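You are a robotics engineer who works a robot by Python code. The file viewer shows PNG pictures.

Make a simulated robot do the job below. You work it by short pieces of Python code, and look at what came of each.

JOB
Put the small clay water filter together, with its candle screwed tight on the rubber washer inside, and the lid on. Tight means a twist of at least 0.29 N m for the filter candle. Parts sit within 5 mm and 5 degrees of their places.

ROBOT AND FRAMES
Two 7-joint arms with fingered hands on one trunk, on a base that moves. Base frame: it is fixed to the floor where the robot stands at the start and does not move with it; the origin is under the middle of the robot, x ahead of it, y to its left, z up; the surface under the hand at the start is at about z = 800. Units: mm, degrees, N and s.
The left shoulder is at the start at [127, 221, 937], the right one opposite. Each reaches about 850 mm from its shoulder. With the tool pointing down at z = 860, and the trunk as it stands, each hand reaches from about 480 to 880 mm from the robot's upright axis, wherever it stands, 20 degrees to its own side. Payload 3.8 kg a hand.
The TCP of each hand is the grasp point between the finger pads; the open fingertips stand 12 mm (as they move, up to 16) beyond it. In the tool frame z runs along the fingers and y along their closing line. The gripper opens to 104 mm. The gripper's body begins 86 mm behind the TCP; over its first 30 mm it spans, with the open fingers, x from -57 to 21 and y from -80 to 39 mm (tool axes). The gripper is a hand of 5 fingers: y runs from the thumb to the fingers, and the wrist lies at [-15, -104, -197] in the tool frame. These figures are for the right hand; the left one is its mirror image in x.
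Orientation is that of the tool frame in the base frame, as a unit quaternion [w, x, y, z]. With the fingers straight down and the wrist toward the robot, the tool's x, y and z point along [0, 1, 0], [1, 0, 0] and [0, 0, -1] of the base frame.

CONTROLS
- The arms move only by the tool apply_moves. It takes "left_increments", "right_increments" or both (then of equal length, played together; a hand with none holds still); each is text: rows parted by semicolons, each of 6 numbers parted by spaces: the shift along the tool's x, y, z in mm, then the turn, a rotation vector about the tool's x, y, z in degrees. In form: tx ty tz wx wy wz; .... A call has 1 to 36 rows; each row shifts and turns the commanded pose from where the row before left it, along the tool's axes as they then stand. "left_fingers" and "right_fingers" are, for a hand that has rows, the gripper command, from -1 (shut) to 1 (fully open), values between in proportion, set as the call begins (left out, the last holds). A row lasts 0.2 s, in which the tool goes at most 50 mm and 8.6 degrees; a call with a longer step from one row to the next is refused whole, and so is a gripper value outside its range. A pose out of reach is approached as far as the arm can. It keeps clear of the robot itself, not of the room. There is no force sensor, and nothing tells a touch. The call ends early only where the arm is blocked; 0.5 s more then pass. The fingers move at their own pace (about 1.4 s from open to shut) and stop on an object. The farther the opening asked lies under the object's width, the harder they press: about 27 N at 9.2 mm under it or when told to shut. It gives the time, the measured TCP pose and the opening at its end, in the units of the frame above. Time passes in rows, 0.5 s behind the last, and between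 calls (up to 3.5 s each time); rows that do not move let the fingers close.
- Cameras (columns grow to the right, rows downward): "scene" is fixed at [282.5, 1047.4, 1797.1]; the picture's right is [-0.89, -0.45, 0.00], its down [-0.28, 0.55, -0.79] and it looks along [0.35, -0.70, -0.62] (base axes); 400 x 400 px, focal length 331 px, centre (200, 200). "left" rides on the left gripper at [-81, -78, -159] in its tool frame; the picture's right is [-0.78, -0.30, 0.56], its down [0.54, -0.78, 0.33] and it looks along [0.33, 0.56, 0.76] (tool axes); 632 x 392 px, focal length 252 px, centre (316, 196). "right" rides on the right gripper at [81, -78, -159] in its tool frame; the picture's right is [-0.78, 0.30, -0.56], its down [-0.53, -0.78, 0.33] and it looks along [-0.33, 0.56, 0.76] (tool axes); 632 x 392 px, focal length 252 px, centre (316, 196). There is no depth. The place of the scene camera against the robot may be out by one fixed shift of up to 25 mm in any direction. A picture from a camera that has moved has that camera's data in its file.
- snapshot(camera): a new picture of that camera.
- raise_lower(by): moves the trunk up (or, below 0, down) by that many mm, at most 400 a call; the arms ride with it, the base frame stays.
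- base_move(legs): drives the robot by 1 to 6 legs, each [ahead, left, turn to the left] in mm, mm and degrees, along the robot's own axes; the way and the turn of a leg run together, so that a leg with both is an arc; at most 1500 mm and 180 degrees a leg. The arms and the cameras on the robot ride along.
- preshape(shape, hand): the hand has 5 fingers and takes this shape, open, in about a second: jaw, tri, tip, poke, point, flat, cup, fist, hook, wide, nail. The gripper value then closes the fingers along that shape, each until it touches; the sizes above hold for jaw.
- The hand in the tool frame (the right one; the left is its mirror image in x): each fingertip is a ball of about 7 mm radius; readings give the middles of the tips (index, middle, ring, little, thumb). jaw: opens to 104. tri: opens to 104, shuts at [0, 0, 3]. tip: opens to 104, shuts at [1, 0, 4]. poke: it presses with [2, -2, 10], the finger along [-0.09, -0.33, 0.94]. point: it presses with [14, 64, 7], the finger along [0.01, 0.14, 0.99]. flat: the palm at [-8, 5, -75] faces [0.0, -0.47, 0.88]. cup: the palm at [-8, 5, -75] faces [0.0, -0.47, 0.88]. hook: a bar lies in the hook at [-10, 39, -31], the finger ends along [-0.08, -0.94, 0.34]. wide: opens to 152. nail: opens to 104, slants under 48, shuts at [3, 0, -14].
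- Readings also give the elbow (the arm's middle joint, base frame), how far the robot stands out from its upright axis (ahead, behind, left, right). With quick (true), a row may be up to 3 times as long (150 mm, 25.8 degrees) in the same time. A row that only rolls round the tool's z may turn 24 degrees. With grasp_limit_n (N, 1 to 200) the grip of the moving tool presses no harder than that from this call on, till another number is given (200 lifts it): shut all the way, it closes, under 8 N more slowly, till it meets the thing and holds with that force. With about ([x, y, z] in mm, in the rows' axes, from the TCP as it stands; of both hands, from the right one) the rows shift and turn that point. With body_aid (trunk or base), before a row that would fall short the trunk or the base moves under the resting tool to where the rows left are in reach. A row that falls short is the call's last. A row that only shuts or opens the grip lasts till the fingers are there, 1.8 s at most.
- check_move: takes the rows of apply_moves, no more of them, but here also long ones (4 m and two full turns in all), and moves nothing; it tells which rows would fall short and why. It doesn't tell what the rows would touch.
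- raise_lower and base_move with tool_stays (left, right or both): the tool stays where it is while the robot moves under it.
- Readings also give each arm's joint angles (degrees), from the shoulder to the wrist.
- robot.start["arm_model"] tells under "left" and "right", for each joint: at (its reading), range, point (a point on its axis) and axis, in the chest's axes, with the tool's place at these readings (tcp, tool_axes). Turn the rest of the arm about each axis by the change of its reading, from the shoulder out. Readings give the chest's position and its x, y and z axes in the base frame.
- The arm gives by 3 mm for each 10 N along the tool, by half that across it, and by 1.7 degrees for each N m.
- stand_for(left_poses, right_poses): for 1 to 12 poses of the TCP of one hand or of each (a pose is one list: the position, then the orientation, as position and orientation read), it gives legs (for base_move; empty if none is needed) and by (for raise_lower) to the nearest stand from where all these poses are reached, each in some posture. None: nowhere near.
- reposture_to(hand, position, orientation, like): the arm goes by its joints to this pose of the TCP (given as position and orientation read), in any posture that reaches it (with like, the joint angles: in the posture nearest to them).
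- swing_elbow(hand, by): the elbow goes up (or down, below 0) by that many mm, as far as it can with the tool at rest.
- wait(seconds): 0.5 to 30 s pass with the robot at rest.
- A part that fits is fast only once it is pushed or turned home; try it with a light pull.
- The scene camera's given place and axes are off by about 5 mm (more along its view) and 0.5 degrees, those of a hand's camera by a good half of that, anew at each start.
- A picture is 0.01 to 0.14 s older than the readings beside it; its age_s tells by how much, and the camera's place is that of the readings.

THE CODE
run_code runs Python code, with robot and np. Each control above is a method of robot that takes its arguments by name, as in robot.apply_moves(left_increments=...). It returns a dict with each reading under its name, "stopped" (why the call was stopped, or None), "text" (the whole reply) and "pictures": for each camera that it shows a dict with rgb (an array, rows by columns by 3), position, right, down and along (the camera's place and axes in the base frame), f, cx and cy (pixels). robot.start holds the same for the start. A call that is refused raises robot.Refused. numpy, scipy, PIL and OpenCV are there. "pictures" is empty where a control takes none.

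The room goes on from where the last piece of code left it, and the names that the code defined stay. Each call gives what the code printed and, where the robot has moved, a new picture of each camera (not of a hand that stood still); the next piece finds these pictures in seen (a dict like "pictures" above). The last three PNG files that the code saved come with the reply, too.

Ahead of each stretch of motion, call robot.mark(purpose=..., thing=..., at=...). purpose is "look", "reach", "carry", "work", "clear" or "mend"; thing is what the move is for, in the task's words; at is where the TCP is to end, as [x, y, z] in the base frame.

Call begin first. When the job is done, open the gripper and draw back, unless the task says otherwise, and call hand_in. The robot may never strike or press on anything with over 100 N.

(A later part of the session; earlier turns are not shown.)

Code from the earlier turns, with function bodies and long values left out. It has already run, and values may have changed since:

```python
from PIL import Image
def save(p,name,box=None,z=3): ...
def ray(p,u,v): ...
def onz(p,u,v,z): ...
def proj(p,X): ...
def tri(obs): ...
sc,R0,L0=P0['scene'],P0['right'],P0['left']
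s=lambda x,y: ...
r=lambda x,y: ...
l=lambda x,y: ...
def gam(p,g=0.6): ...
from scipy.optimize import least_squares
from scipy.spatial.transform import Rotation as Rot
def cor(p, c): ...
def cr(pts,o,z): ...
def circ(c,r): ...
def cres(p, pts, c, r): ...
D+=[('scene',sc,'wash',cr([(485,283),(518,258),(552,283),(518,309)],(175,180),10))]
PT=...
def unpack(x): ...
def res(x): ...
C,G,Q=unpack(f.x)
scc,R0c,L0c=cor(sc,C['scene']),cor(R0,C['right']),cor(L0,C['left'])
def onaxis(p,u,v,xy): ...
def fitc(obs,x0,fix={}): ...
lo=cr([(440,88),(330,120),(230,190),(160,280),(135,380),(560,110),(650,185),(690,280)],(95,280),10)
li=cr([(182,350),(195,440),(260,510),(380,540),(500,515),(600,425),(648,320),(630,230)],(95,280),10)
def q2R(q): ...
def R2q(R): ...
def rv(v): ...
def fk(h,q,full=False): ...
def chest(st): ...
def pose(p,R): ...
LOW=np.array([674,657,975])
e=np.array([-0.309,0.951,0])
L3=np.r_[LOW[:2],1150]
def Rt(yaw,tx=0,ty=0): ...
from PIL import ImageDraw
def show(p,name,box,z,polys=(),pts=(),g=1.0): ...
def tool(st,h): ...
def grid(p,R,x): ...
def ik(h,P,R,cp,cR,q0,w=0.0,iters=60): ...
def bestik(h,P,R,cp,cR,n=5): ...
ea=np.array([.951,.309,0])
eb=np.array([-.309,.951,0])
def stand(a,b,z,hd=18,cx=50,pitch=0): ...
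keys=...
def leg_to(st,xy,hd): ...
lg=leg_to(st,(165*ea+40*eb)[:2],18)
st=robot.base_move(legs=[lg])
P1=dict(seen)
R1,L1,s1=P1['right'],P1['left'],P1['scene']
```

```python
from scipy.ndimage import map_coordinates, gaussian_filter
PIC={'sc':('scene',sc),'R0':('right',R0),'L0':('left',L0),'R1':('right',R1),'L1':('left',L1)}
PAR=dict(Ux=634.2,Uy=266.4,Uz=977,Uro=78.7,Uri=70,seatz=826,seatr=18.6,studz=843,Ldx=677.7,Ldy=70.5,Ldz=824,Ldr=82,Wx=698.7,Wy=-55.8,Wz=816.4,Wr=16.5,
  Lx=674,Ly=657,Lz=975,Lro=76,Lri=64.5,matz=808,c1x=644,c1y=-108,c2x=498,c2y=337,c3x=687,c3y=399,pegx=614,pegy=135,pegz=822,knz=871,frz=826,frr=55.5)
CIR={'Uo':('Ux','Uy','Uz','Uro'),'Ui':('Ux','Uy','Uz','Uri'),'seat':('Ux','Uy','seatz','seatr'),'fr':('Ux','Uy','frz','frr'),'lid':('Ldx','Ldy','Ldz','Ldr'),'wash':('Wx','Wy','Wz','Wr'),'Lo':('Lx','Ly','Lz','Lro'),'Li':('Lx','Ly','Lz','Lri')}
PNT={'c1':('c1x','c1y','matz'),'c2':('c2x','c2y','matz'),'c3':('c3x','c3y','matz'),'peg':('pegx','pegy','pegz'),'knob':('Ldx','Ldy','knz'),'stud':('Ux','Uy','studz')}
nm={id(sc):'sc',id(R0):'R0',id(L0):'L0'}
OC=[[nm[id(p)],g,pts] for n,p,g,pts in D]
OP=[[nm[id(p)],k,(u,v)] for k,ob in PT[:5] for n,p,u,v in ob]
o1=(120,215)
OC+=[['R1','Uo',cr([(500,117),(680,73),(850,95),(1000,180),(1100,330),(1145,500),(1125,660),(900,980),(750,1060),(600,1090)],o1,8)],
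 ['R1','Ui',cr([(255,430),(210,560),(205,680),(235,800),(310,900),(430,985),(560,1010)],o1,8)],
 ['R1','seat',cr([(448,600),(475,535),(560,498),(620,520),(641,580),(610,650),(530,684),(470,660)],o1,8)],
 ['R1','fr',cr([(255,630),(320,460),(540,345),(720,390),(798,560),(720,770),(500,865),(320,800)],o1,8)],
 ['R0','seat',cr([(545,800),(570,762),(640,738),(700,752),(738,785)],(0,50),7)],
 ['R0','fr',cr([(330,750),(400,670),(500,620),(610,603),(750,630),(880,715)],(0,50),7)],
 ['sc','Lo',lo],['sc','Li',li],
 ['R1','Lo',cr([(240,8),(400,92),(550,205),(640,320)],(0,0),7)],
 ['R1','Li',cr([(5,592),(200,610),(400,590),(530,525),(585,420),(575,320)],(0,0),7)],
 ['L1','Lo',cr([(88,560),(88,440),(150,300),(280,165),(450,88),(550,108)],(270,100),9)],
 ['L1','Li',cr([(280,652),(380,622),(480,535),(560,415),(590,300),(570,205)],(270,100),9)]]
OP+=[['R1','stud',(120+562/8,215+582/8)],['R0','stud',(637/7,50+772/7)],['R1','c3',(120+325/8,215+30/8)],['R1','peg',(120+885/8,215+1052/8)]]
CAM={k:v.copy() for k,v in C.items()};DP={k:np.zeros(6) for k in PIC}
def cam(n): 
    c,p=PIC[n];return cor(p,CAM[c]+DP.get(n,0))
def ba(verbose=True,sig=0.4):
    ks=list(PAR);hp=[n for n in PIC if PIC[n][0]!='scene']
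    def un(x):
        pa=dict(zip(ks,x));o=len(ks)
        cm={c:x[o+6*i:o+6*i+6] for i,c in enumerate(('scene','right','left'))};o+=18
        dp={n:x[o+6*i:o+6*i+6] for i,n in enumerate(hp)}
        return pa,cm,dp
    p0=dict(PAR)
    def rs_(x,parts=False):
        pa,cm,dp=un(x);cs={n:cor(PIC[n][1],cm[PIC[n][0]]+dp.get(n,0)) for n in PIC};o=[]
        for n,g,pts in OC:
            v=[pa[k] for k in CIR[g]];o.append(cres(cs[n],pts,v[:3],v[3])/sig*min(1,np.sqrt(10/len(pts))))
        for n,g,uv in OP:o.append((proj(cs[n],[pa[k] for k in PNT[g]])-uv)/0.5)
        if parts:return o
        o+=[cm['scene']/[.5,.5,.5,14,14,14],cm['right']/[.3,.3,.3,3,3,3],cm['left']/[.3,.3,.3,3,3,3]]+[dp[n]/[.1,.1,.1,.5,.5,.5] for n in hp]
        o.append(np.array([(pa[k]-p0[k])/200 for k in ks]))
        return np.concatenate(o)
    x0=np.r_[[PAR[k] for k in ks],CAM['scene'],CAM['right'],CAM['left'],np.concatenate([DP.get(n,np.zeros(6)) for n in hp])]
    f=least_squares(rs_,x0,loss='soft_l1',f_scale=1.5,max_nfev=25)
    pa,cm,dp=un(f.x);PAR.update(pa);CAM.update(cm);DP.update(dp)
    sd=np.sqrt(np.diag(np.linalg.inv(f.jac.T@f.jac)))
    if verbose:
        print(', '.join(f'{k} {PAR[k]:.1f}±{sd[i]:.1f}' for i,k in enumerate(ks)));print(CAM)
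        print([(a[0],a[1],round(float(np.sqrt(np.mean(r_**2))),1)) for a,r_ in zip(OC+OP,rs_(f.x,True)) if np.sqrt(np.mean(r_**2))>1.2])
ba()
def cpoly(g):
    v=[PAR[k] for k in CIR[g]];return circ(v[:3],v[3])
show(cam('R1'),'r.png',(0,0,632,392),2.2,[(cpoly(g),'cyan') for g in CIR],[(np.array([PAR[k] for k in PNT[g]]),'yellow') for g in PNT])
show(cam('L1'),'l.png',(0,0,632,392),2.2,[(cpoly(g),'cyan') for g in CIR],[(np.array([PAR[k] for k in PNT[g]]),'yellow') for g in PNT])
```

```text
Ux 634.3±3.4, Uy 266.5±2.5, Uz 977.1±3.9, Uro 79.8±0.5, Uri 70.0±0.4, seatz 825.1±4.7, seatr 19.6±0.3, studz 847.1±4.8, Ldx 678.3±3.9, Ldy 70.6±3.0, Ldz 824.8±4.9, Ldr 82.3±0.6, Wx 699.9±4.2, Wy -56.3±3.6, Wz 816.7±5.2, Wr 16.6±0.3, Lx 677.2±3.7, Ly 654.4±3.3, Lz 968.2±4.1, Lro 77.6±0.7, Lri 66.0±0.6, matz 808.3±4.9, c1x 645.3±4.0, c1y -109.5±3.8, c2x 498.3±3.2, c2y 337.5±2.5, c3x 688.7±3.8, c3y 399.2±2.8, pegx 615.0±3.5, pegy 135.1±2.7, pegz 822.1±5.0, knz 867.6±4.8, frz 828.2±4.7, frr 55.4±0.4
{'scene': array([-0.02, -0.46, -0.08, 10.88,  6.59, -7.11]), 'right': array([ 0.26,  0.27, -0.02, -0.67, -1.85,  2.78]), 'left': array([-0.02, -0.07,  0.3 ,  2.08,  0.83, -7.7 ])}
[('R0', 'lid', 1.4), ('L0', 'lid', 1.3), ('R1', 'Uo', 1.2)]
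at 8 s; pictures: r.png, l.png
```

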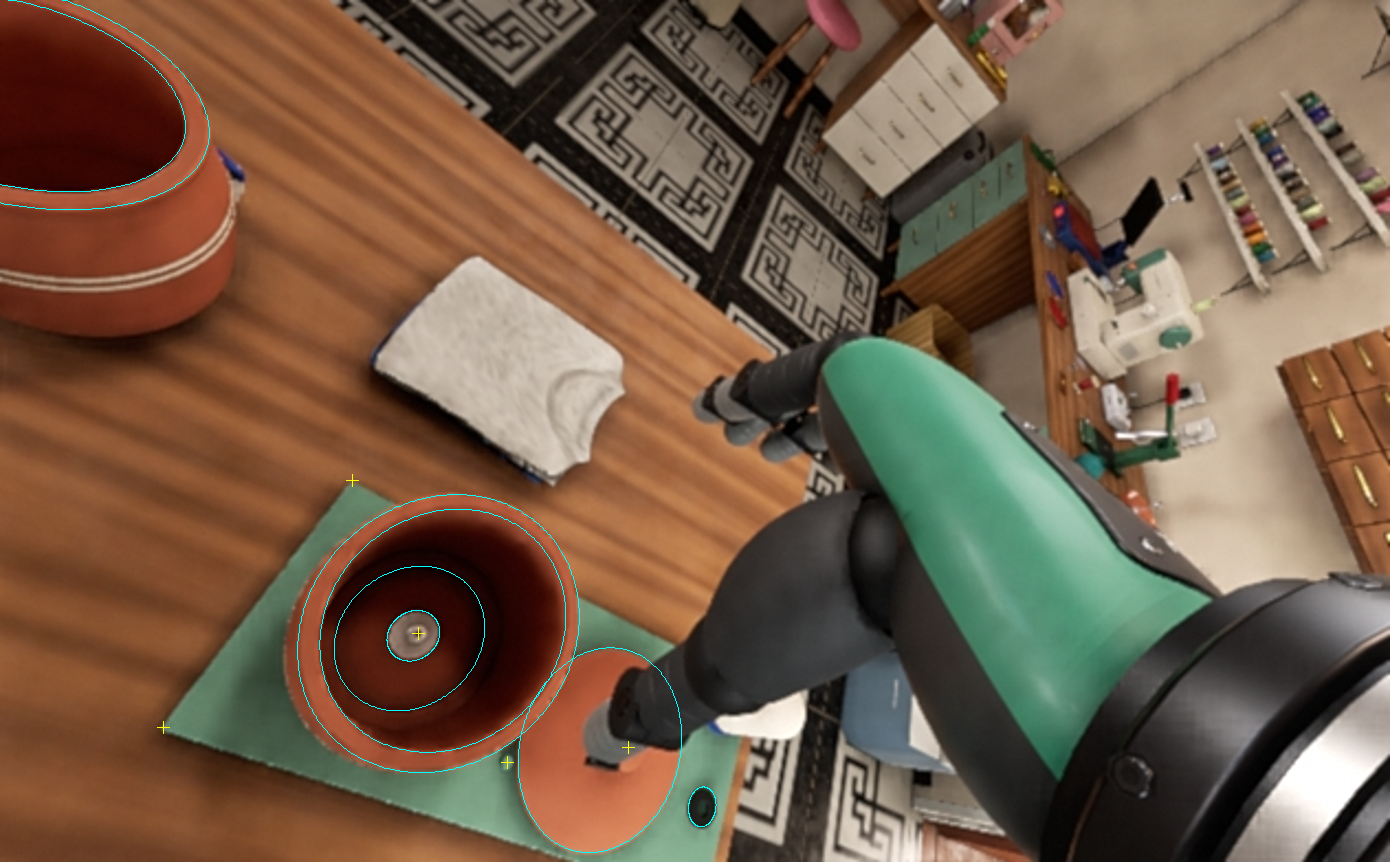

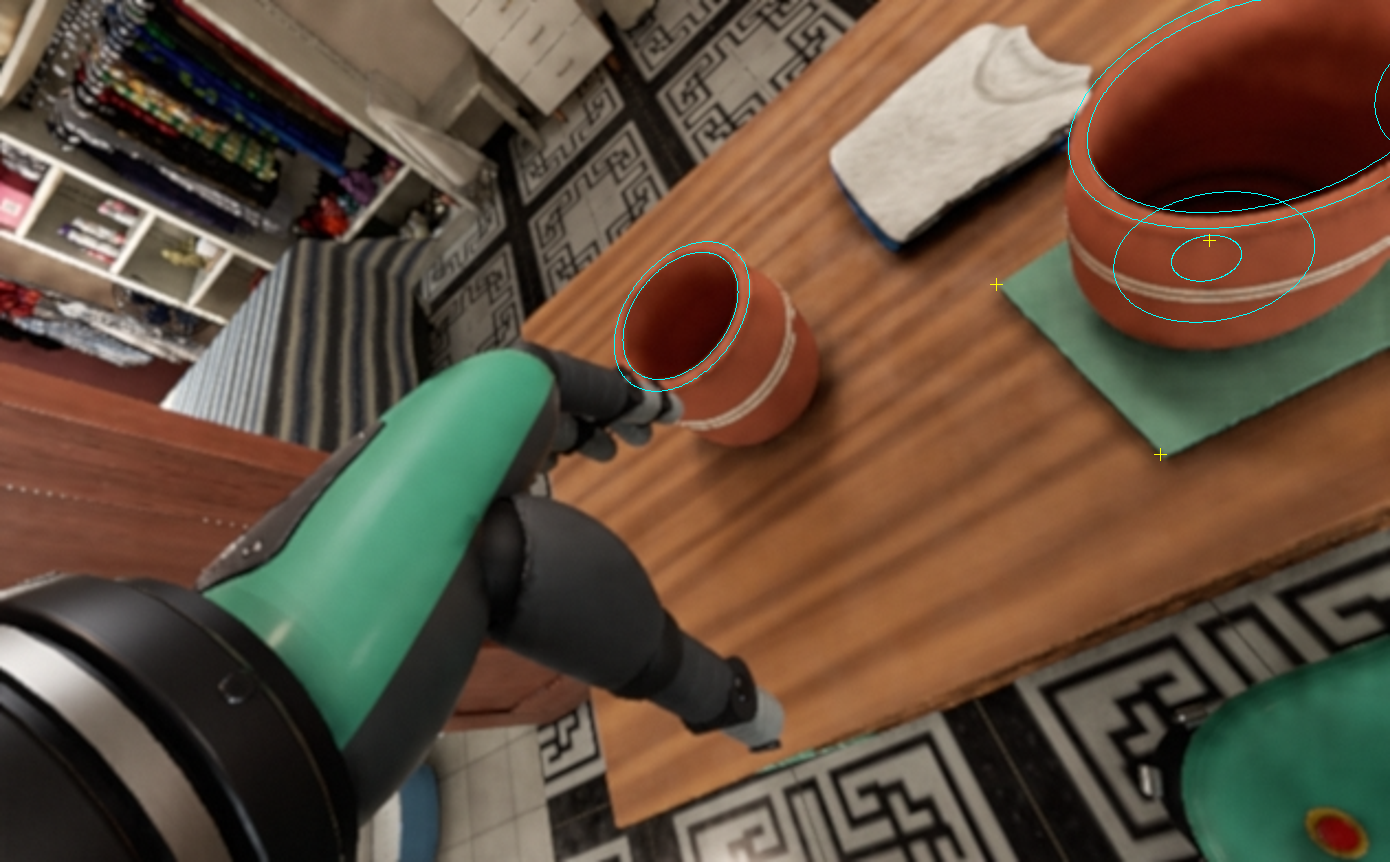

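```python
from scipy.interpolate import PchipInterpolator
def path(p0,R0_,wps,vmax=40,wmax=7.0,nmin=3):
    # smooth path through waypoints [(P,R)], eased at both ends; returns list of poses
    Ps=np.array([p0]+[np.array(w[0],float) for w in wps]);Rs=[R0_]+[w[1] for w in wps]
    rvs=[Rot.from_matrix(Rs[i].T@Rs[i+1]).as_rotvec() for i in range(len(wps))]
    seg=[max(np.linalg.norm(Ps[i+1]-Ps[i])/vmax,np.degrees(np.linalg.norm(rvs[i]))/wmax,1e-3) for i in range(len(wps))]
    T=np.r_[0,np.cumsum(seg)];sp=PchipInterpolator(T,Ps)
    n=max(nmin,int(np.ceil(T[-1]))+2)
    while True:
        w=np.minimum(1,np.minimum(np.arange(n)+1,n-np.arange(n))/3.);ts=np.cumsum(w)/w.sum()*T[-1]
        out=[]
        for t in ts:
            i=min(len(wps)-1,np.searchsorted(T,t-1e-9)-1);i=max(i,0)
            out.append((sp(min(t,T[-1])),Rs[i]@Rot.from_rotvec(rvs[i]*(t-T[i])/seg[i]).as_matrix()))
        r_=rows(p0,R0_,out)
        if np.linalg.norm(r_[:,:3],axis=1).max()<=min(49,vmax*1.2) and np.linalg.norm(r_[:,3:],axis=1).max()<8.4: return out
        n+=1
def rows(p,R,poses):
    o=[]
    for P,RR in poses:
        o.append(np.r_[R.T@(P-p),np.degrees(Rot.from_matrix(R.T@RR).as_rotvec())]);p,R=P,RR
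    return np.array(o)
def txt(r_): return '; '.join(' '.join(f'{v:.3f}' for v in a) for a in r_)
def brief(st,hs=('right',)):
    print('t',st['clock'],'stopped',st['stopped'])
    for h in hs:
        p,R=tool(st,h);print(h,p,'y',R[:,1].round(3),'z',R[:,2].round(3),'gap',st[h+'_finger_gap'],'q',st[h+'_joint angles'],'elbow',st[h+'_elbow']);print('  tips',st[h+'_fingertips'])
def plan(h,wps,**k):
    p,R=tool(st,h);return rows(p,R,path(p,R,wps,**k))
def go(h,wps,fingers=None,check=True,vmax=40,wmax=7,nmin=3,**kw):
    global st
    r_=plan(h,wps,vmax=vmax,wmax=wmax,nmin=nmin);a={h+'_increments':txt(r_)}
    if check:
        c=robot.check_move(**a)
        if check=='only' or 'short' in c['text'].lower() and 'no row' not in c['text'].lower():
            print('CHECK',len(r_),c['text'])
            if check=='only':return
    if fingers is not None:a[h+'_fingers']=fingers
    st=robot.apply_moves(**a,**kw);brief(st,(h,));return st
gap=lambda mm:2*mm/104-1
go('right',[([690,40,1060],Rt(14,3,-4)),([700,-56,900],Rt(10,5,-7))],check='only')
```

```text
CHECK 14 every row is in reach
right fingertips at the last pose, as now bent (base frame): [[757.0, -40.0, 892.0], [761.0, -56.0, 893.0], [764.0, -72.0, 899.0], [766.0, -85.0, 920.0], [643.0, -65.0, 904.0]]
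at 8 s; pictures: scene
```

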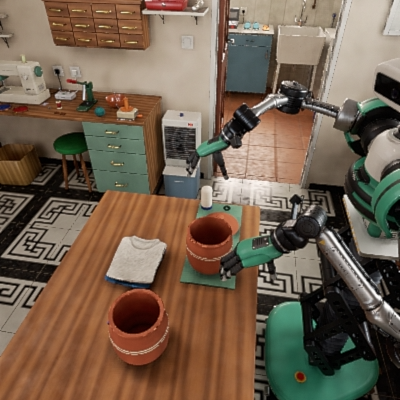

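```python
def go(h,wps,fingers=None,vmax=40,wmax=7,nmin=3,**kw):
    global st
    r_=plan(h,wps,vmax=vmax,wmax=wmax,nmin=nmin);a={h+'_increments':txt(r_)}
    c=robot.check_move(**a)
    if not c['text'].startswith('every row is in reach'): raise Exception(c['text'])
    if fingers is not None:a[h+'_fingers']=fingers
    st=robot.apply_moves(**a,**kw);brief(st,(h,));return st
robot.mark(purpose="reach",thing="rubber washer",at=[700,-56,819])
st=robot.preshape(shape='tip',hand='right');print(st['right_fingertips'])
go('right',[([688,40,1090],Rt(14,3,-4)),([696,-56,950],Rt(10,5,-7))],fingers=gap(54))
```

```text
[[0.5, 58.6, 2.5], [-9.8, -3.5, -44.6], [-24.6, -7.0, -49.9], [-37.2, -9.6, -55.5], [0.2, -59.1, 1.7]]
t 11.8 stopped None
right [696.6 -54.  951.1] y [ 0.98  0.17 -0.09] z [-0.06 -0.14 -0.99] gap 54.3 q [76.1, 66.2, -98.2, 107.5, -136.5, 59.3, -116.6] elbow [436.5, -317.5, 1270.3]
  tips [[0.0, 33.8, 4.4], [-9.5, -4.6, -46.8], [-25.6, -7.2, -55.1], [-37.1, -7.7, -60.7], [0.0, -34.0, 3.3]]
at 12 s; pictures: scene, right
```

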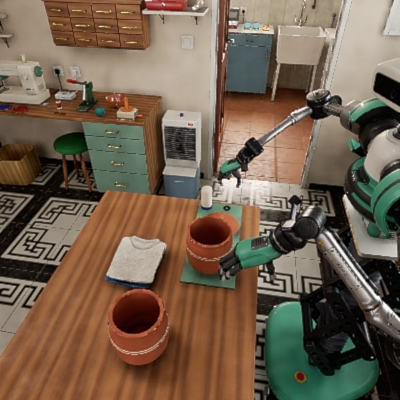

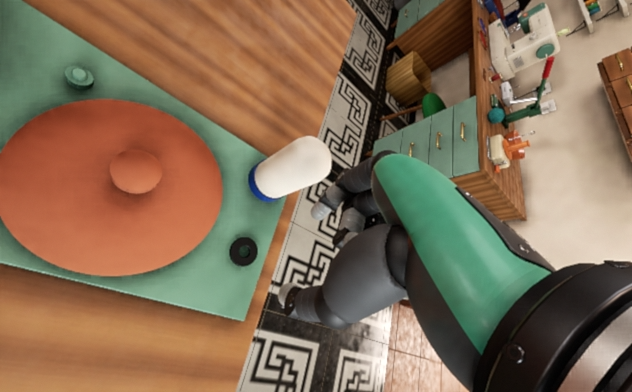

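```python
R2=seen['right'];st2=st;PIC['R2']=('right',R2)
p,R=tool(st,'right')
show(cam('R2'),'r.png',(215,120,365,330),6,[],[(p+R@np.array(t),'cyan') for t in st['right_fingertips']],.7)
save(gam(R2,.55),'r2.png',(220,228,268,276),20)
save(gam(R2,.8),'r3.png',(0,55,230,285),5)
```

```text
at 12 s; pictures: r.png, r2.png, r3.png
```

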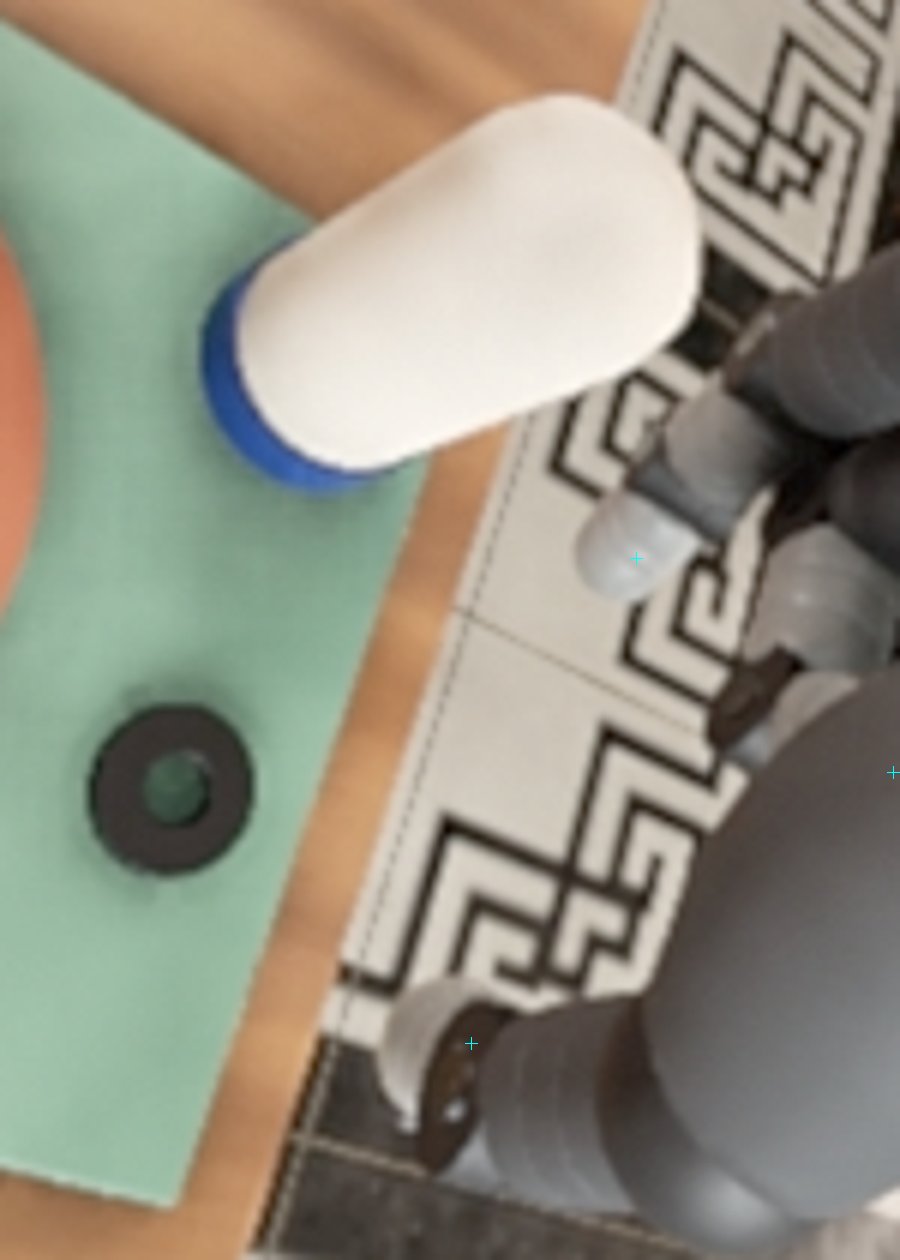

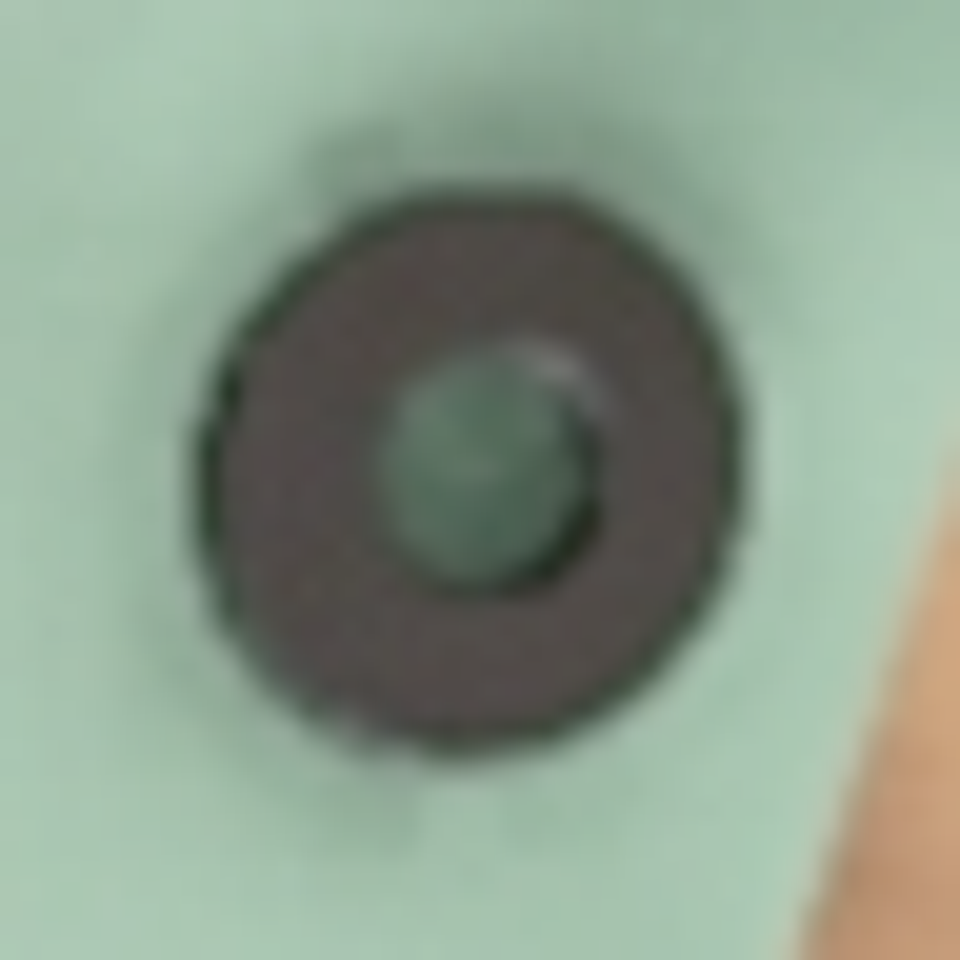

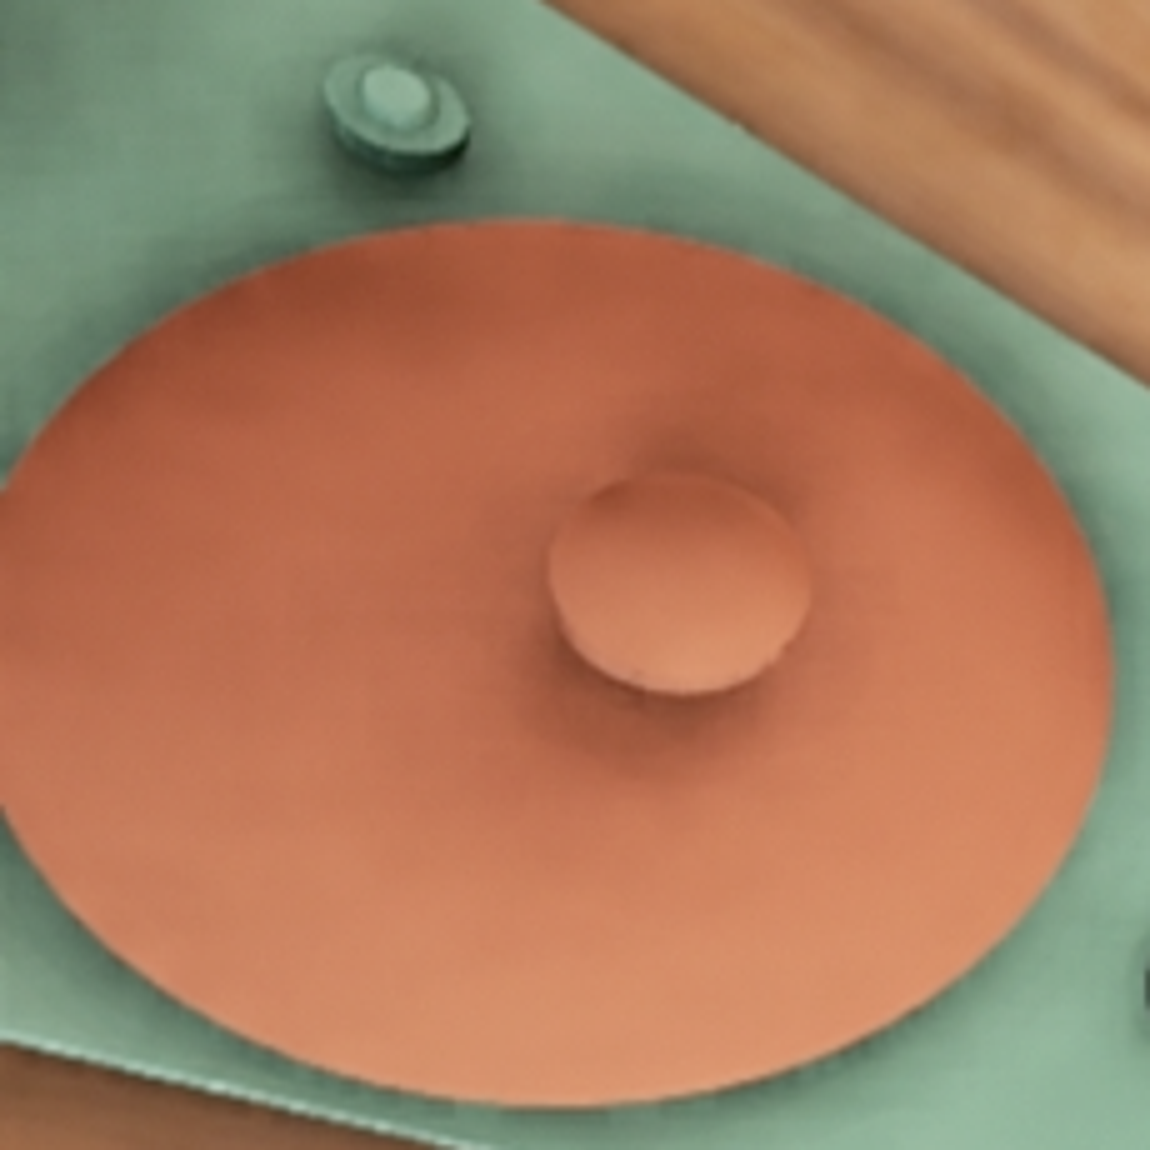

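```python
def edges(n,c,r,a0=0,a1=360,step=10,w=3.0,thr=6,sm=0.6,mask=None,chan=None):
    p=cam(n);im=np.stack([gaussian_filter(PIC[n][1]['rgb'][...,k].astype(float),sm) for k in range(3)],-1)
    out=[];ts=np.arange(-w,w+.01,.1)
    for a in np.radians(np.arange(a0,a1,step)):
        X=lambda a,r:np.array([c[0]+r*np.cos(a),c[1]+r*np.sin(a),c[2]])
        u=proj(p,X(a,r));t=proj(p,X(a+.01,r))-u;t/=np.linalg.norm(t);nn=np.array([t[1],-t[0]])
        if not(4<u[0]<im.shape[1]-4 and 4<u[1]<im.shape[0]-4):continue
        if mask is not None and not mask(u):continue
        pr=0
        for k in(-.7,0,.7):
            q=u+k*t+ts[:,None]*nn-.5
            pr=pr+np.stack([map_coordinates(im[...,k2],[q[:,1],q[:,0]],order=3,mode='nearest') for k2 in range(3)],-1)/3
        g=np.linalg.norm(np.gradient(pr,.1,axis=0),axis=1) if chan is None else np.abs(np.gradient(pr@np.array(chan),.1))
        i=g.argmax()
        if g[i]>thr and 1<i<len(ts)-2:out.append(u+ts[i]*nn)
    return np.array(out)
def cv(g): 
    v=[PAR[k] for k in CIR[g]];return v[:3],v[3]
OC+=[['R2','wash',cr([(190,470),(270,275),(490,188),(680,280),(748,450),(660,680),(460,762),(260,670)],(220,228),20)],
     ['R2','lid',cr([(10,470),(200,298),(530,217),(850,295),(1060,500),(1113,690),(1000,935),(800,1065),(560,1106),(300,1055),(100,935)],(0,55),5)]]
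OP+=[['R2','c1',(215+176/6,120+1208/6)]]
ba(False)
OC=[o for o in OC if o[1] not in('wash','lid')]
for n in('R0','R1','R2','L0'):
    OC.append([n,'wash',edges(n,*cv('wash'),step=20,w=1.8)])
for n in('R0','R2','L0'):
    OC.append([n,'lid',edges(n,*cv('lid'),step=12,w=2.5,chan=(1,-1,0))])
OC.append(['R1','lid',edges('R1',*cv('lid'),step=12,w=2.5,chan=(1,-1,0),mask=lambda u:u[1]>345)])
print([(o[0],o[1],len(o[2])) for o in OC[-8:]])
ba()
c2=cam('R2');p,R=tool(st2,'right')
print('index tip px',proj(c2,p+R@np.array(st2['right_fingertips'][0])))
print('hole',fitc([(c2,cr([(380,470),(420,375),(500,335),(580,365),(610,460),(570,560),(480,603),(410,560)],(220,228),20))],[700,-56,PAR['Wz']+1.5,7],{2:PAR['Wz']+1.5}))
print('pedestal pin',tri([(c2,397/5,55+95/5),(cam('R0'),140+288/8,140+190/8)]))
```

```text
[('R0', 'wash', 18), ('R1', 'wash', 18), ('R2', 'wash', 18), ('L0', 'wash', 18), ('R0', 'lid', 30), ('R2', 'lid', 26), ('L0', 'lid', 30), ('R1', 'lid', 13)]
Ux 639.2±3.0, Uy 266.8±2.3, Uz 971.7±3.6, Uro 80.5±0.4, Uri 70.7±0.3, seatz 818.5±4.2, seatr 19.7±0.3, studz 840.6±4.3, Ldx 682.9±3.0, Ldy 70.0±2.4, Ldz 818.9±3.8, Ldr 82.7±0.3, Wx 705.3±3.2, Wy -58.4±2.6, Wz 810.2±3.9, Wr 17.0±0.1, Lx 680.7±3.3, Ly 657.5±3.0, Lz 963.8±4.0, Lro 78.1±0.6, Lri 66.5±0.5, matz 802.6±4.2, c1x 649.3±3.2, c1y -112.0±2.8, c2x 501.6±3.0, c2y 338.3±2.5, c3x 693.3±3.3, c3y 400.8±2.6, pegx 620.3±3.0, pegy 134.2±2.4, pegz 814.4±4.4, knz 862.7±3.9, frz 821.7±4.2, frr 55.8±0.4
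{'scene': array([-0.07, -0.67, -0.12, 10.57,  8.02, -9.91]), 'right': array([ 0.42,  0.21, -0.08,  0.25, -2.49,  6.64]), 'left': array([-0.02, -0.11,  0.27,  2.82,  0.49, -4.71])}
[('R1', 'Ui', 1.2)]
index tip px [320.41 214.69]
hole (array([705.8, -58.7, 811.7,   7.4]), 0.22)
pedestal pin (array([725.7, 169.4, 817.1]), [array([ 0.1, -0.2]), array([-0. ,  0.1])])
at 12 s; pictures: none, as the robot has not moved
```

```python
def ledges(n,A,B,k=14,w=3,chan=(1,-1,0),thr=3,mask=None):
    p=cam(n);im=gaussian_filter(PIC[n][1]['rgb'].astype(float)@np.array(chan),0.6);out=[];ts=np.arange(-w,w+.01,.1)
    for s_ in np.linspace(.06,.94,k):
        u=proj(p,A+(B-A)*s_);t=proj(p,A+(B-A)*(s_+.01))-u;t/=np.linalg.norm(t);nn=np.array([t[1],-t[0]])
        if not(4<u[0]<im.shape[1]-4 and 4<u[1]<im.shape[0]-4):continue
        pr=np.mean([map_coordinates(im,(u+kk*t+ts[:,None]*nn-.5).T[::-1],order=3) for kk in(-1,0,1)],0)
        g=np.abs(np.gradient(pr,.1));i=g.argmax()
        if g[i]>thr and 1<i<len(ts)-2:out.append(u+ts[i]*nn)
    return np.array(out)
pt=lambda g:np.array([PAR[k] for k in PNT[g]])
c1,c2_,c3=pt('c1'),pt('c2'),pt('c3');c4=c1+c3-c2_
for name,A,B,ns in[('right edge',c1,c1+(c4-c1)*.55,('R0','R1','R2','L0','sc')),('far edge',c4+(c3-c4)*.15,c4+(c3-c4)*.55,('R0','R2','L0','R1')),('near edge',c1,c1+(c2_-c1)*.4,('R0','R2','L0','R1','sc'))]:
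    d=(B-A)/np.linalg.norm(B-A);nr=np.array([-d[1],d[0],0]);print(name)
    for n in ns:
        E=ledges(n,A,B,w=3.5,thr=8)
        if len(E)<3:continue
        print('  ',n,len(E),[round(float(np.median([(onz(cam(n),u,v,z)-A)@nr for u,v in E])),1) for z in(798,802,806,810,814)])
save(gam(L0,.8),'l.png',(490,15,580,70),12)
save(gam(R2,1.2),'r.png',(200,220,290,330),9)
save(gam(R1,1),'r2.png',(295,335,345,392),14)
```

```text
right edge
   R0 14 [-1.6, 0.1, 1.9, 3.6, 5.4]
   R1 9 [-4.5, -1.4, 1.7, 4.8, 7.9]
   R2 14 [-2.0, -0.0, 1.9, 3.9, 5.8]
   L0 14 [-5.5, -1.9, 1.6, 5.1, 8.7]
   sc 14 [-7.2, -2.3, 2.6, 7.6, 12.5]
far edge
   R0 14 [-3.9, -1.6, 0.7, 3.0, 5.3]
   R2 14 [-3.7, -1.2, 1.2, 3.7, 6.2]
   L0 12 [-6.8, -3.5, -0.2, 3.1, 6.4]
   R1 9 [-1.1, 0.1, 1.2, 2.3, 3.4]
near edge
   R0 13 [0.9, 1.7, 2.5, 3.3, 4.1]
   R2 14 [1.7, 1.4, 1.2, 0.9, 0.6]
   L0 14 [0.7, 2.4, 4.1, 5.7, 7.4]
   sc 14 [-0.5, -0.5, -0.5, -0.5, -0.5]
at 12 s; pictures: l.png, r.png, r2.png
```

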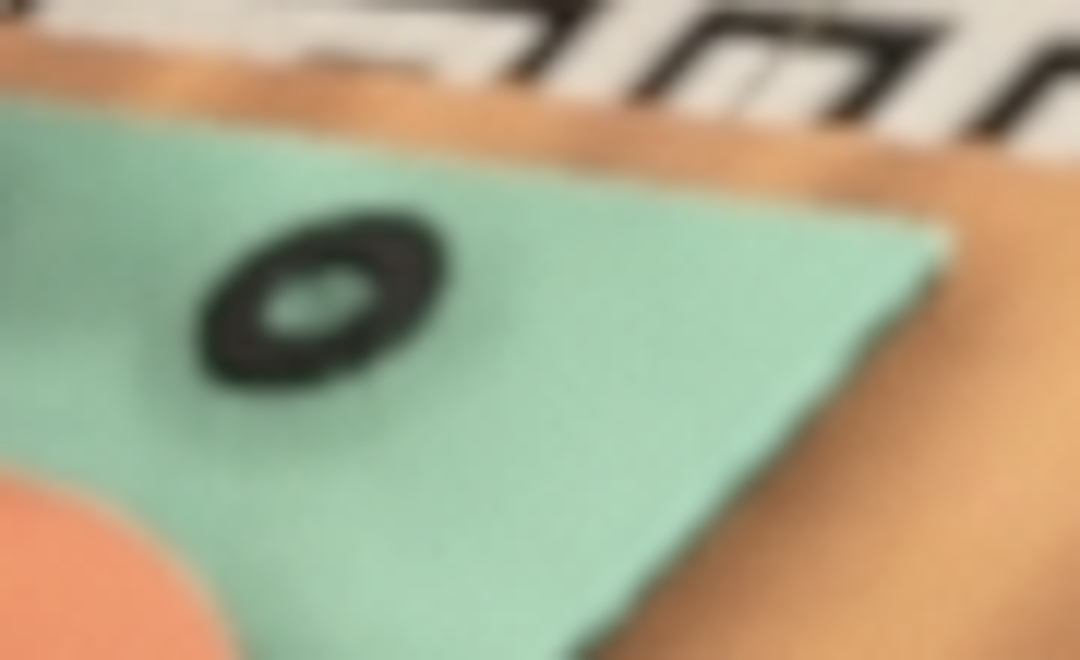

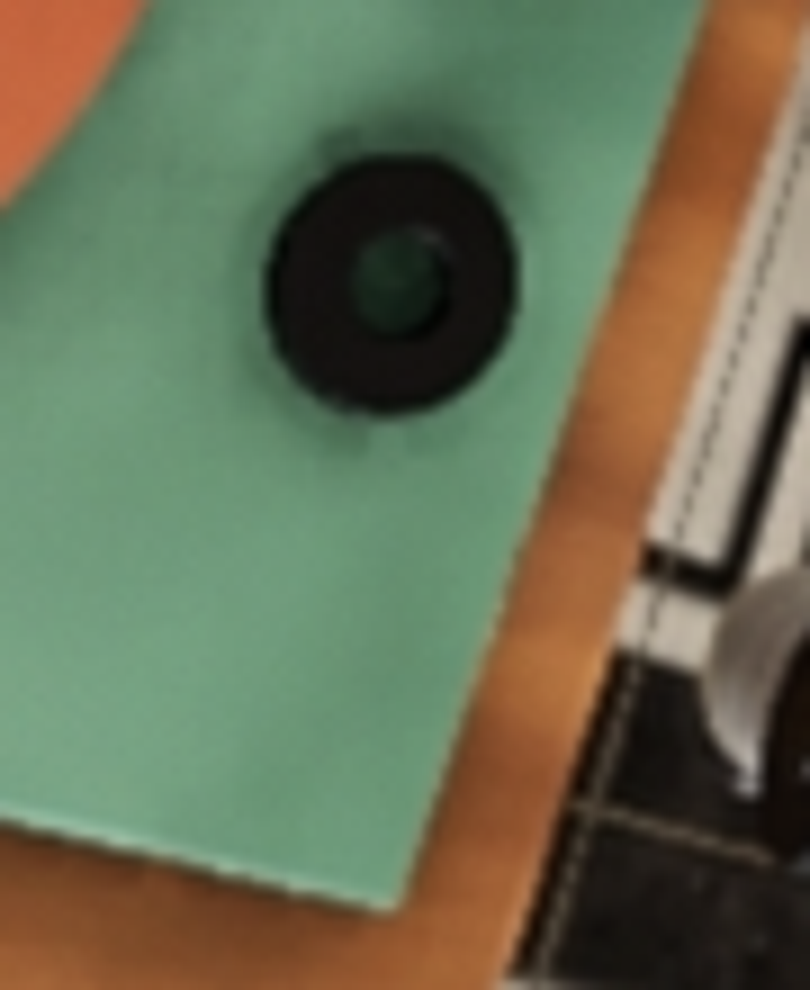

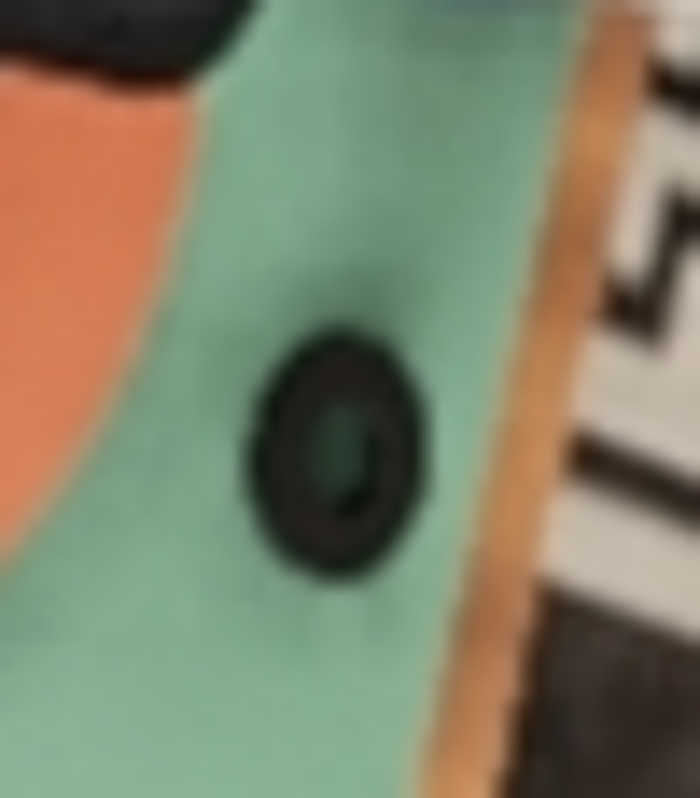

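```python
def axdist(p,pts,xy):
    o=[]
    for u,v in pts:
        O,d=ray(p,u,v);X=onaxis(p,u,v,xy);dd=d[:2]/np.linalg.norm(d[:2])
        o.append((float(np.cross(np.r_[dd,0],np.r_[np.array(xy)-O[:2],0])[2]),X[2]))
    return np.array(o)
side=[('R2',cr([(300,232),(380,177),(460,125)],(215,120),6)),('R2',cr([(430,450),(520,413),(600,378)],(215,120),6)),
      ('R0',cr([(985,315),(1050,252)],(140,140),8)),('R0',cr([(1100,435),(1170,380)],(140,140),8)),
      ('L0',cr([(338,20),(352,140),(368,250)],(410,0),8)),('L0',cr([(592,20),(594,120),(598,190)],(410,0),8))]
f=least_squares(lambda x:np.concatenate([np.abs(axdist(cam(n),pts,x[:2])[:,0])-x[2] for n,pts in side]),[792,-25,25]);print(f.x,f.fun.round(1));CX=f.x[:2]
print('blue bottom',fitc([(cam('R2'),cr([(235,282),(201,350),(212,410),(260,468),(320,492),(370,484)],(215,120),6))],[*CX,808,26],{0:CX[0],1:CX[1]}))
print('blue top',fitc([(cam('R2'),cr([(248,285),(238,340),(258,400),(305,452),(360,470)],(215,120),6))],[*CX,818,25],{0:CX[0],1:CX[1]}))
top=[('R2',cr([(510,102),(560,94),(610,107),(660,145),(692,195),(702,260),(688,315),(650,355)],(215,120),6)),('R0',cr([(1100,208),(1145,195),(1195,215),(1228,260),(1233,305),(1210,348)],(140,140),8)),('sc',cr([(262,100),(285,62),(320,55),(355,64),(373,100)],(175,180),10))]
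import matplotlib;matplotlib.use('Agg');import matplotlib.pyplot as plt
plt.figure(figsize=(6,6))
for n,pts in top+side:
    for u,v in pts:
        O,d=ray(cam(n),u,v);zz=np.linspace(880,950,50);X=O+np.outer((zz-O[2])/d[2],d);plt.plot(np.hypot(*(X[:,:2]-CX).T),zz,lw=.6,c={'R2':'r','R0':'b','sc':'g','L0':'k'}[n])
plt.xlim(0,60);plt.grid();plt.savefig('c.png')
# wrist ring in tool frame
p,R=tool(st2,'right');c2=cam('R2');ax=np.array([0,.602,.799]);A0=np.array([-15,-71.4,-153.3]);e1=np.array([1.,0,0]);e2=np.cross(ax,e1)
def ringfit(pts):
    def r_(x):
        o=[]
        for u,v in pts:
            O,d=ray(c2,u,v);O=R.T@(O-p);d=R.T@d;t=(x[0]-(O-A0)@ax)/(d@ax);o.append(np.linalg.norm(O+t*d-A0-x[0]*ax)-x[1])
        return o
    f=least_squares(r_,[25,32]);return f.x,np.round(f.fun,1)
for pts in([(785,900),(812,790),(870,665),(960,565),(1060,497),(1130,473)],[(845,905),(880,790),(960,660),(1060,565),(1160,492)],[(1005,910),(1090,750),(1200,640),(1330,560)]):
    print(ringfit(cr(pts,(250,130),3.5)))
```

```text
[790.5  -22.34  25.38] [-0.1  0.1 -0.1  0.4 -0.  -0.7 -0.8 -0.7 -0.8 -1.  -0.5  0.8  1.3  1.3  0.5  0.4]
blue bottom (array([790.5, -22.3, 818. ,  26.8]), 0.94)
blue top (array([790.5, -22.3, 834.4,  26. ]), 0.25)
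Traceback (most recent call last):
  File "code19", line 15, in <module>
    import matplotlib;matplotlib.use('Agg');import matplotlib.pyplot as plt
    ^^^^^^^^^^^^^^^^^
ModuleNotFoundError: No module named 'matplotlib'
at 12 s; pictures: none, as the robot has not moved
```

```python
def envelope(obs,xy,z0,z1,rmax,name,k=10):
    im=Image.new('RGB',(int(rmax*k),int((z1-z0)*k)),'white');d_=ImageDraw.Draw(im)
    for z in range(z0,z1,10): d_.line([(0,(z1-z)*k),(rmax*k,(z1-z)*k)],fill='lightgray');d_.text((2,(z1-z)*k-11),str(z),fill='black')
    for r_ in range(0,rmax,10): d_.line([(r_*k,0),(r_*k,(z1-z0)*k)],fill='lightgray');d_.text((r_*k+2,2),str(r_),fill='black')
    cols=['red','blue','green','black','orange','purple'];ns=list(dict.fromkeys(n for n,_ in obs))
    for n,pts in obs:
        for u,v in pts:
            O,d=ray(cam(n),u,v);zz=np.linspace(z0,z1,120);X=O+np.outer((zz-O[2])/d[2],d);rr=np.hypot(*(X[:,:2]-xy).T)
            d_.line([(a*k,(z1-b)*k) for a,b in zip(rr,zz)],fill=cols[ns.index(n)%6])
    im.save(name)
envelope(top+side,CX,870,950,60,'c.png')
print('free blue bottom',fitc([(cam('R2'),cr([(201,350),(212,410),(260,468),(320,492)],(215,120),6)),(cam('L0'),cr([(385,325),(440,352),(520,332),(590,280)],(410,0),8)),(cam('R0'),cr([(932,390),(945,440),(985,478),(1030,488)],(140,140),8))],[*CX,808,26]))
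p,R=tool(st2,'right');c2=cam('R2');ax=np.array([0,.602,.799]);A0=np.array([-15,-71.4,-153.3])
def ringfit(pts):
    def r_(x):
        o=[]
        for u,v in pts:
            O,d=ray(c2,u,v);O=R.T@(O-p);d=R.T@d;t=(x[0]-(O-A0)@ax)/(d@ax);o.append(np.linalg.norm(O+t*d-A0-x[0]*ax)-x[1])
        return o
    f=least_squares(r_,[25,32]);return f.x,np.round(f.fun,1)
for pts in([(785,900),(812,790),(870,665),(960,565),(1060,497),(1130,473)],[(845,905),(880,790),(960,660),(1060,565),(1160,492)],[(1005,910),(1090,750),(1200,640),(1330,560)]):
    print(ringfit(cr(pts,(250,130),3.5)))
# ring radius from its upper silhouette
for u,v in cr([(1130,473),(1200,460),(1320,465)],(250,130),3.5):
    O,d=ray(c2,u,v);O=R.T@(O-p);d=R.T@d;n_=np.cross(d,ax);n_/=np.linalg.norm(n_)
    t=np.linalg.lstsq(np.stack([d,-ax],1),A0-O,rcond=None)[0];print('r',abs((O-A0)@n_),'s',t[1])
for u,v in cr([(550,580),(600,700),(680,820),(770,910)],(250,130),3.5):
    O,d=ray(c2,u,v);O=R.T@(O-p);d=R.T@d;print('palm underside',[(O+d*(x-O[0])/d[0]).round() for x in(5,-10)])
```

```text
free blue bottom (array([792.2, -24.3, 813.7,  26.9]), 0.12)
(array([35.7 , 28.66]), array([-1.7, -0.8,  0.7,  0.8,  0.6,  0.3]))
(array([28.84, 34.91]), array([-1.8,  0.2,  1. ,  0.4,  0.1]))
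(array([24.44, 31.03]), array([-1.1,  0.8,  0.6, -0.2]))
r 26.183939635882286 s 41.43568211965417
r 28.863662381701587 s 37.811171162476
r 31.107948540014632 s 32.07354609893417
palm underside [array([  5., -38., -93.]), array([-10., -32., -80.])]
palm underside [array([  5., -49., -99.]), array([-10., -45., -88.])]
palm underside [array([   5.,  -58., -107.]), array([-10., -55., -97.])]
palm underside [array([   5.,  -62., -113.]), array([ -10.,  -60., -105.])]
at 12 s; pictures: c.png
```

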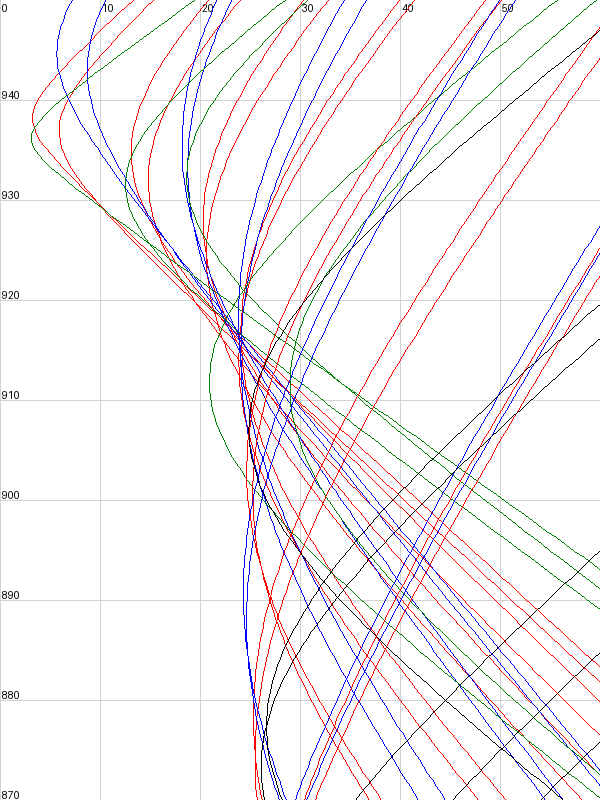

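```python
robot.mark(purpose="reach",thing="rubber washer",at=[705,-58,815])
st=robot.preshape(shape='nail',hand='right');print(st['right_fingertips'])
go('right',[([703,-58,850],Rt(10,0,0))],fingers=gap(45),vmax=22)
R3=st['pictures']['right'];st3=st;PIC['R3']=('right',R3)
p,R=tool(st,'right')
show(cam('R3'),'r.png',(240,170,380,330),7,[(cpoly('wash'),'yellow')],[(p+R@np.array(t),'cyan') for t in st['right_fingertips']],.7)
```

```text
[[-0.8, 58.1, 2.2], [-9.5, -4.6, -46.8], [-25.6, -7.2, -55.1], [-37.1, -7.7, -60.7], [0.0, -59.1, 1.6]]
t 14.7 stopped None
right [702.8 -60.7 848.5] y [0.98 0.18 0.  ] z [-0.    0.01 -1.  ] gap 45.0 q [63.9, 62.7, -101.1, 96.2, -153.1, 39.2, -101.3] elbow [433.4, -309.7, 1232.1]
  tips [[1.2, 30.8, -14.6], [-9.5, -4.6, -46.8], [-25.6, -7.2, -55.1], [-36.6, -7.9, -61.0], [1.4, -31.4, -15.1]]
Traceback (most recent call last):
  File "code21", line 5, in <module>
    R3=st['pictures']['right'];st3=st;PIC['R3']=('right',R3)
       ~~~~~~~~~~~~~~^^^^^^^^^
KeyError: 'right'
at 15 s; pictures: scene, right
```

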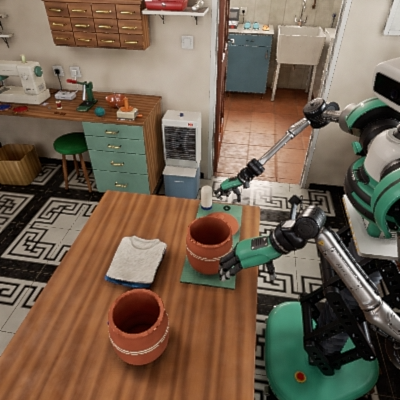

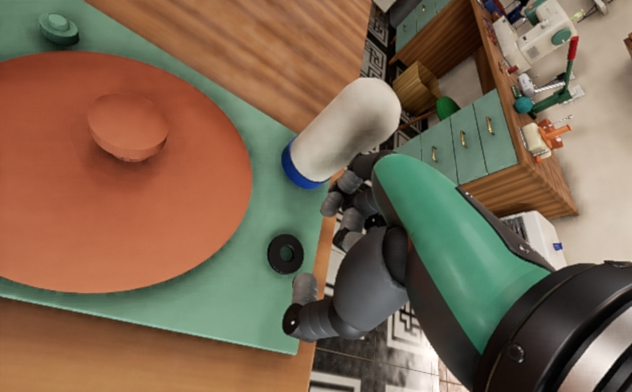

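```python
R3=seen['right'];st3=st;PIC['R3']=('right',R3)
# commanded pose bookkeeping (rows add to the commanded pose)
pm,Rm=tool(st2,'right')
cmdP=np.array([696,-56,950.])+(np.array([703,-58,850.])-pm)
CMD={'right':(cmdP,Rt(10)),'left':tool(st,'left')};print(CMD['right'][0],st['right_position'])
src=open('/dev/null').read()
OC.append(['R3','wash',cr([(0,0)],(0,0),1)]);OC.pop()
p,R=tool(st,'right')
show(cam('R3'),'r.png',(240,170,380,350),7,[(cpoly('wash'),'yellow')],[(p+R@np.array(t),'cyan') for t in st['right_fingertips']],.7)
show(cam('R3'),'r2.png',(0,0,420,392),3,[(cpoly(g),'yellow') for g in('wash','lid')],[(pt('c1'),'cyan'),(pt('knob'),'cyan')],.8)
```

```text
[702.4 -60.  848.9] [702.8, -60.7, 848.5]
at 15 s; pictures: r.png, r2.png
```

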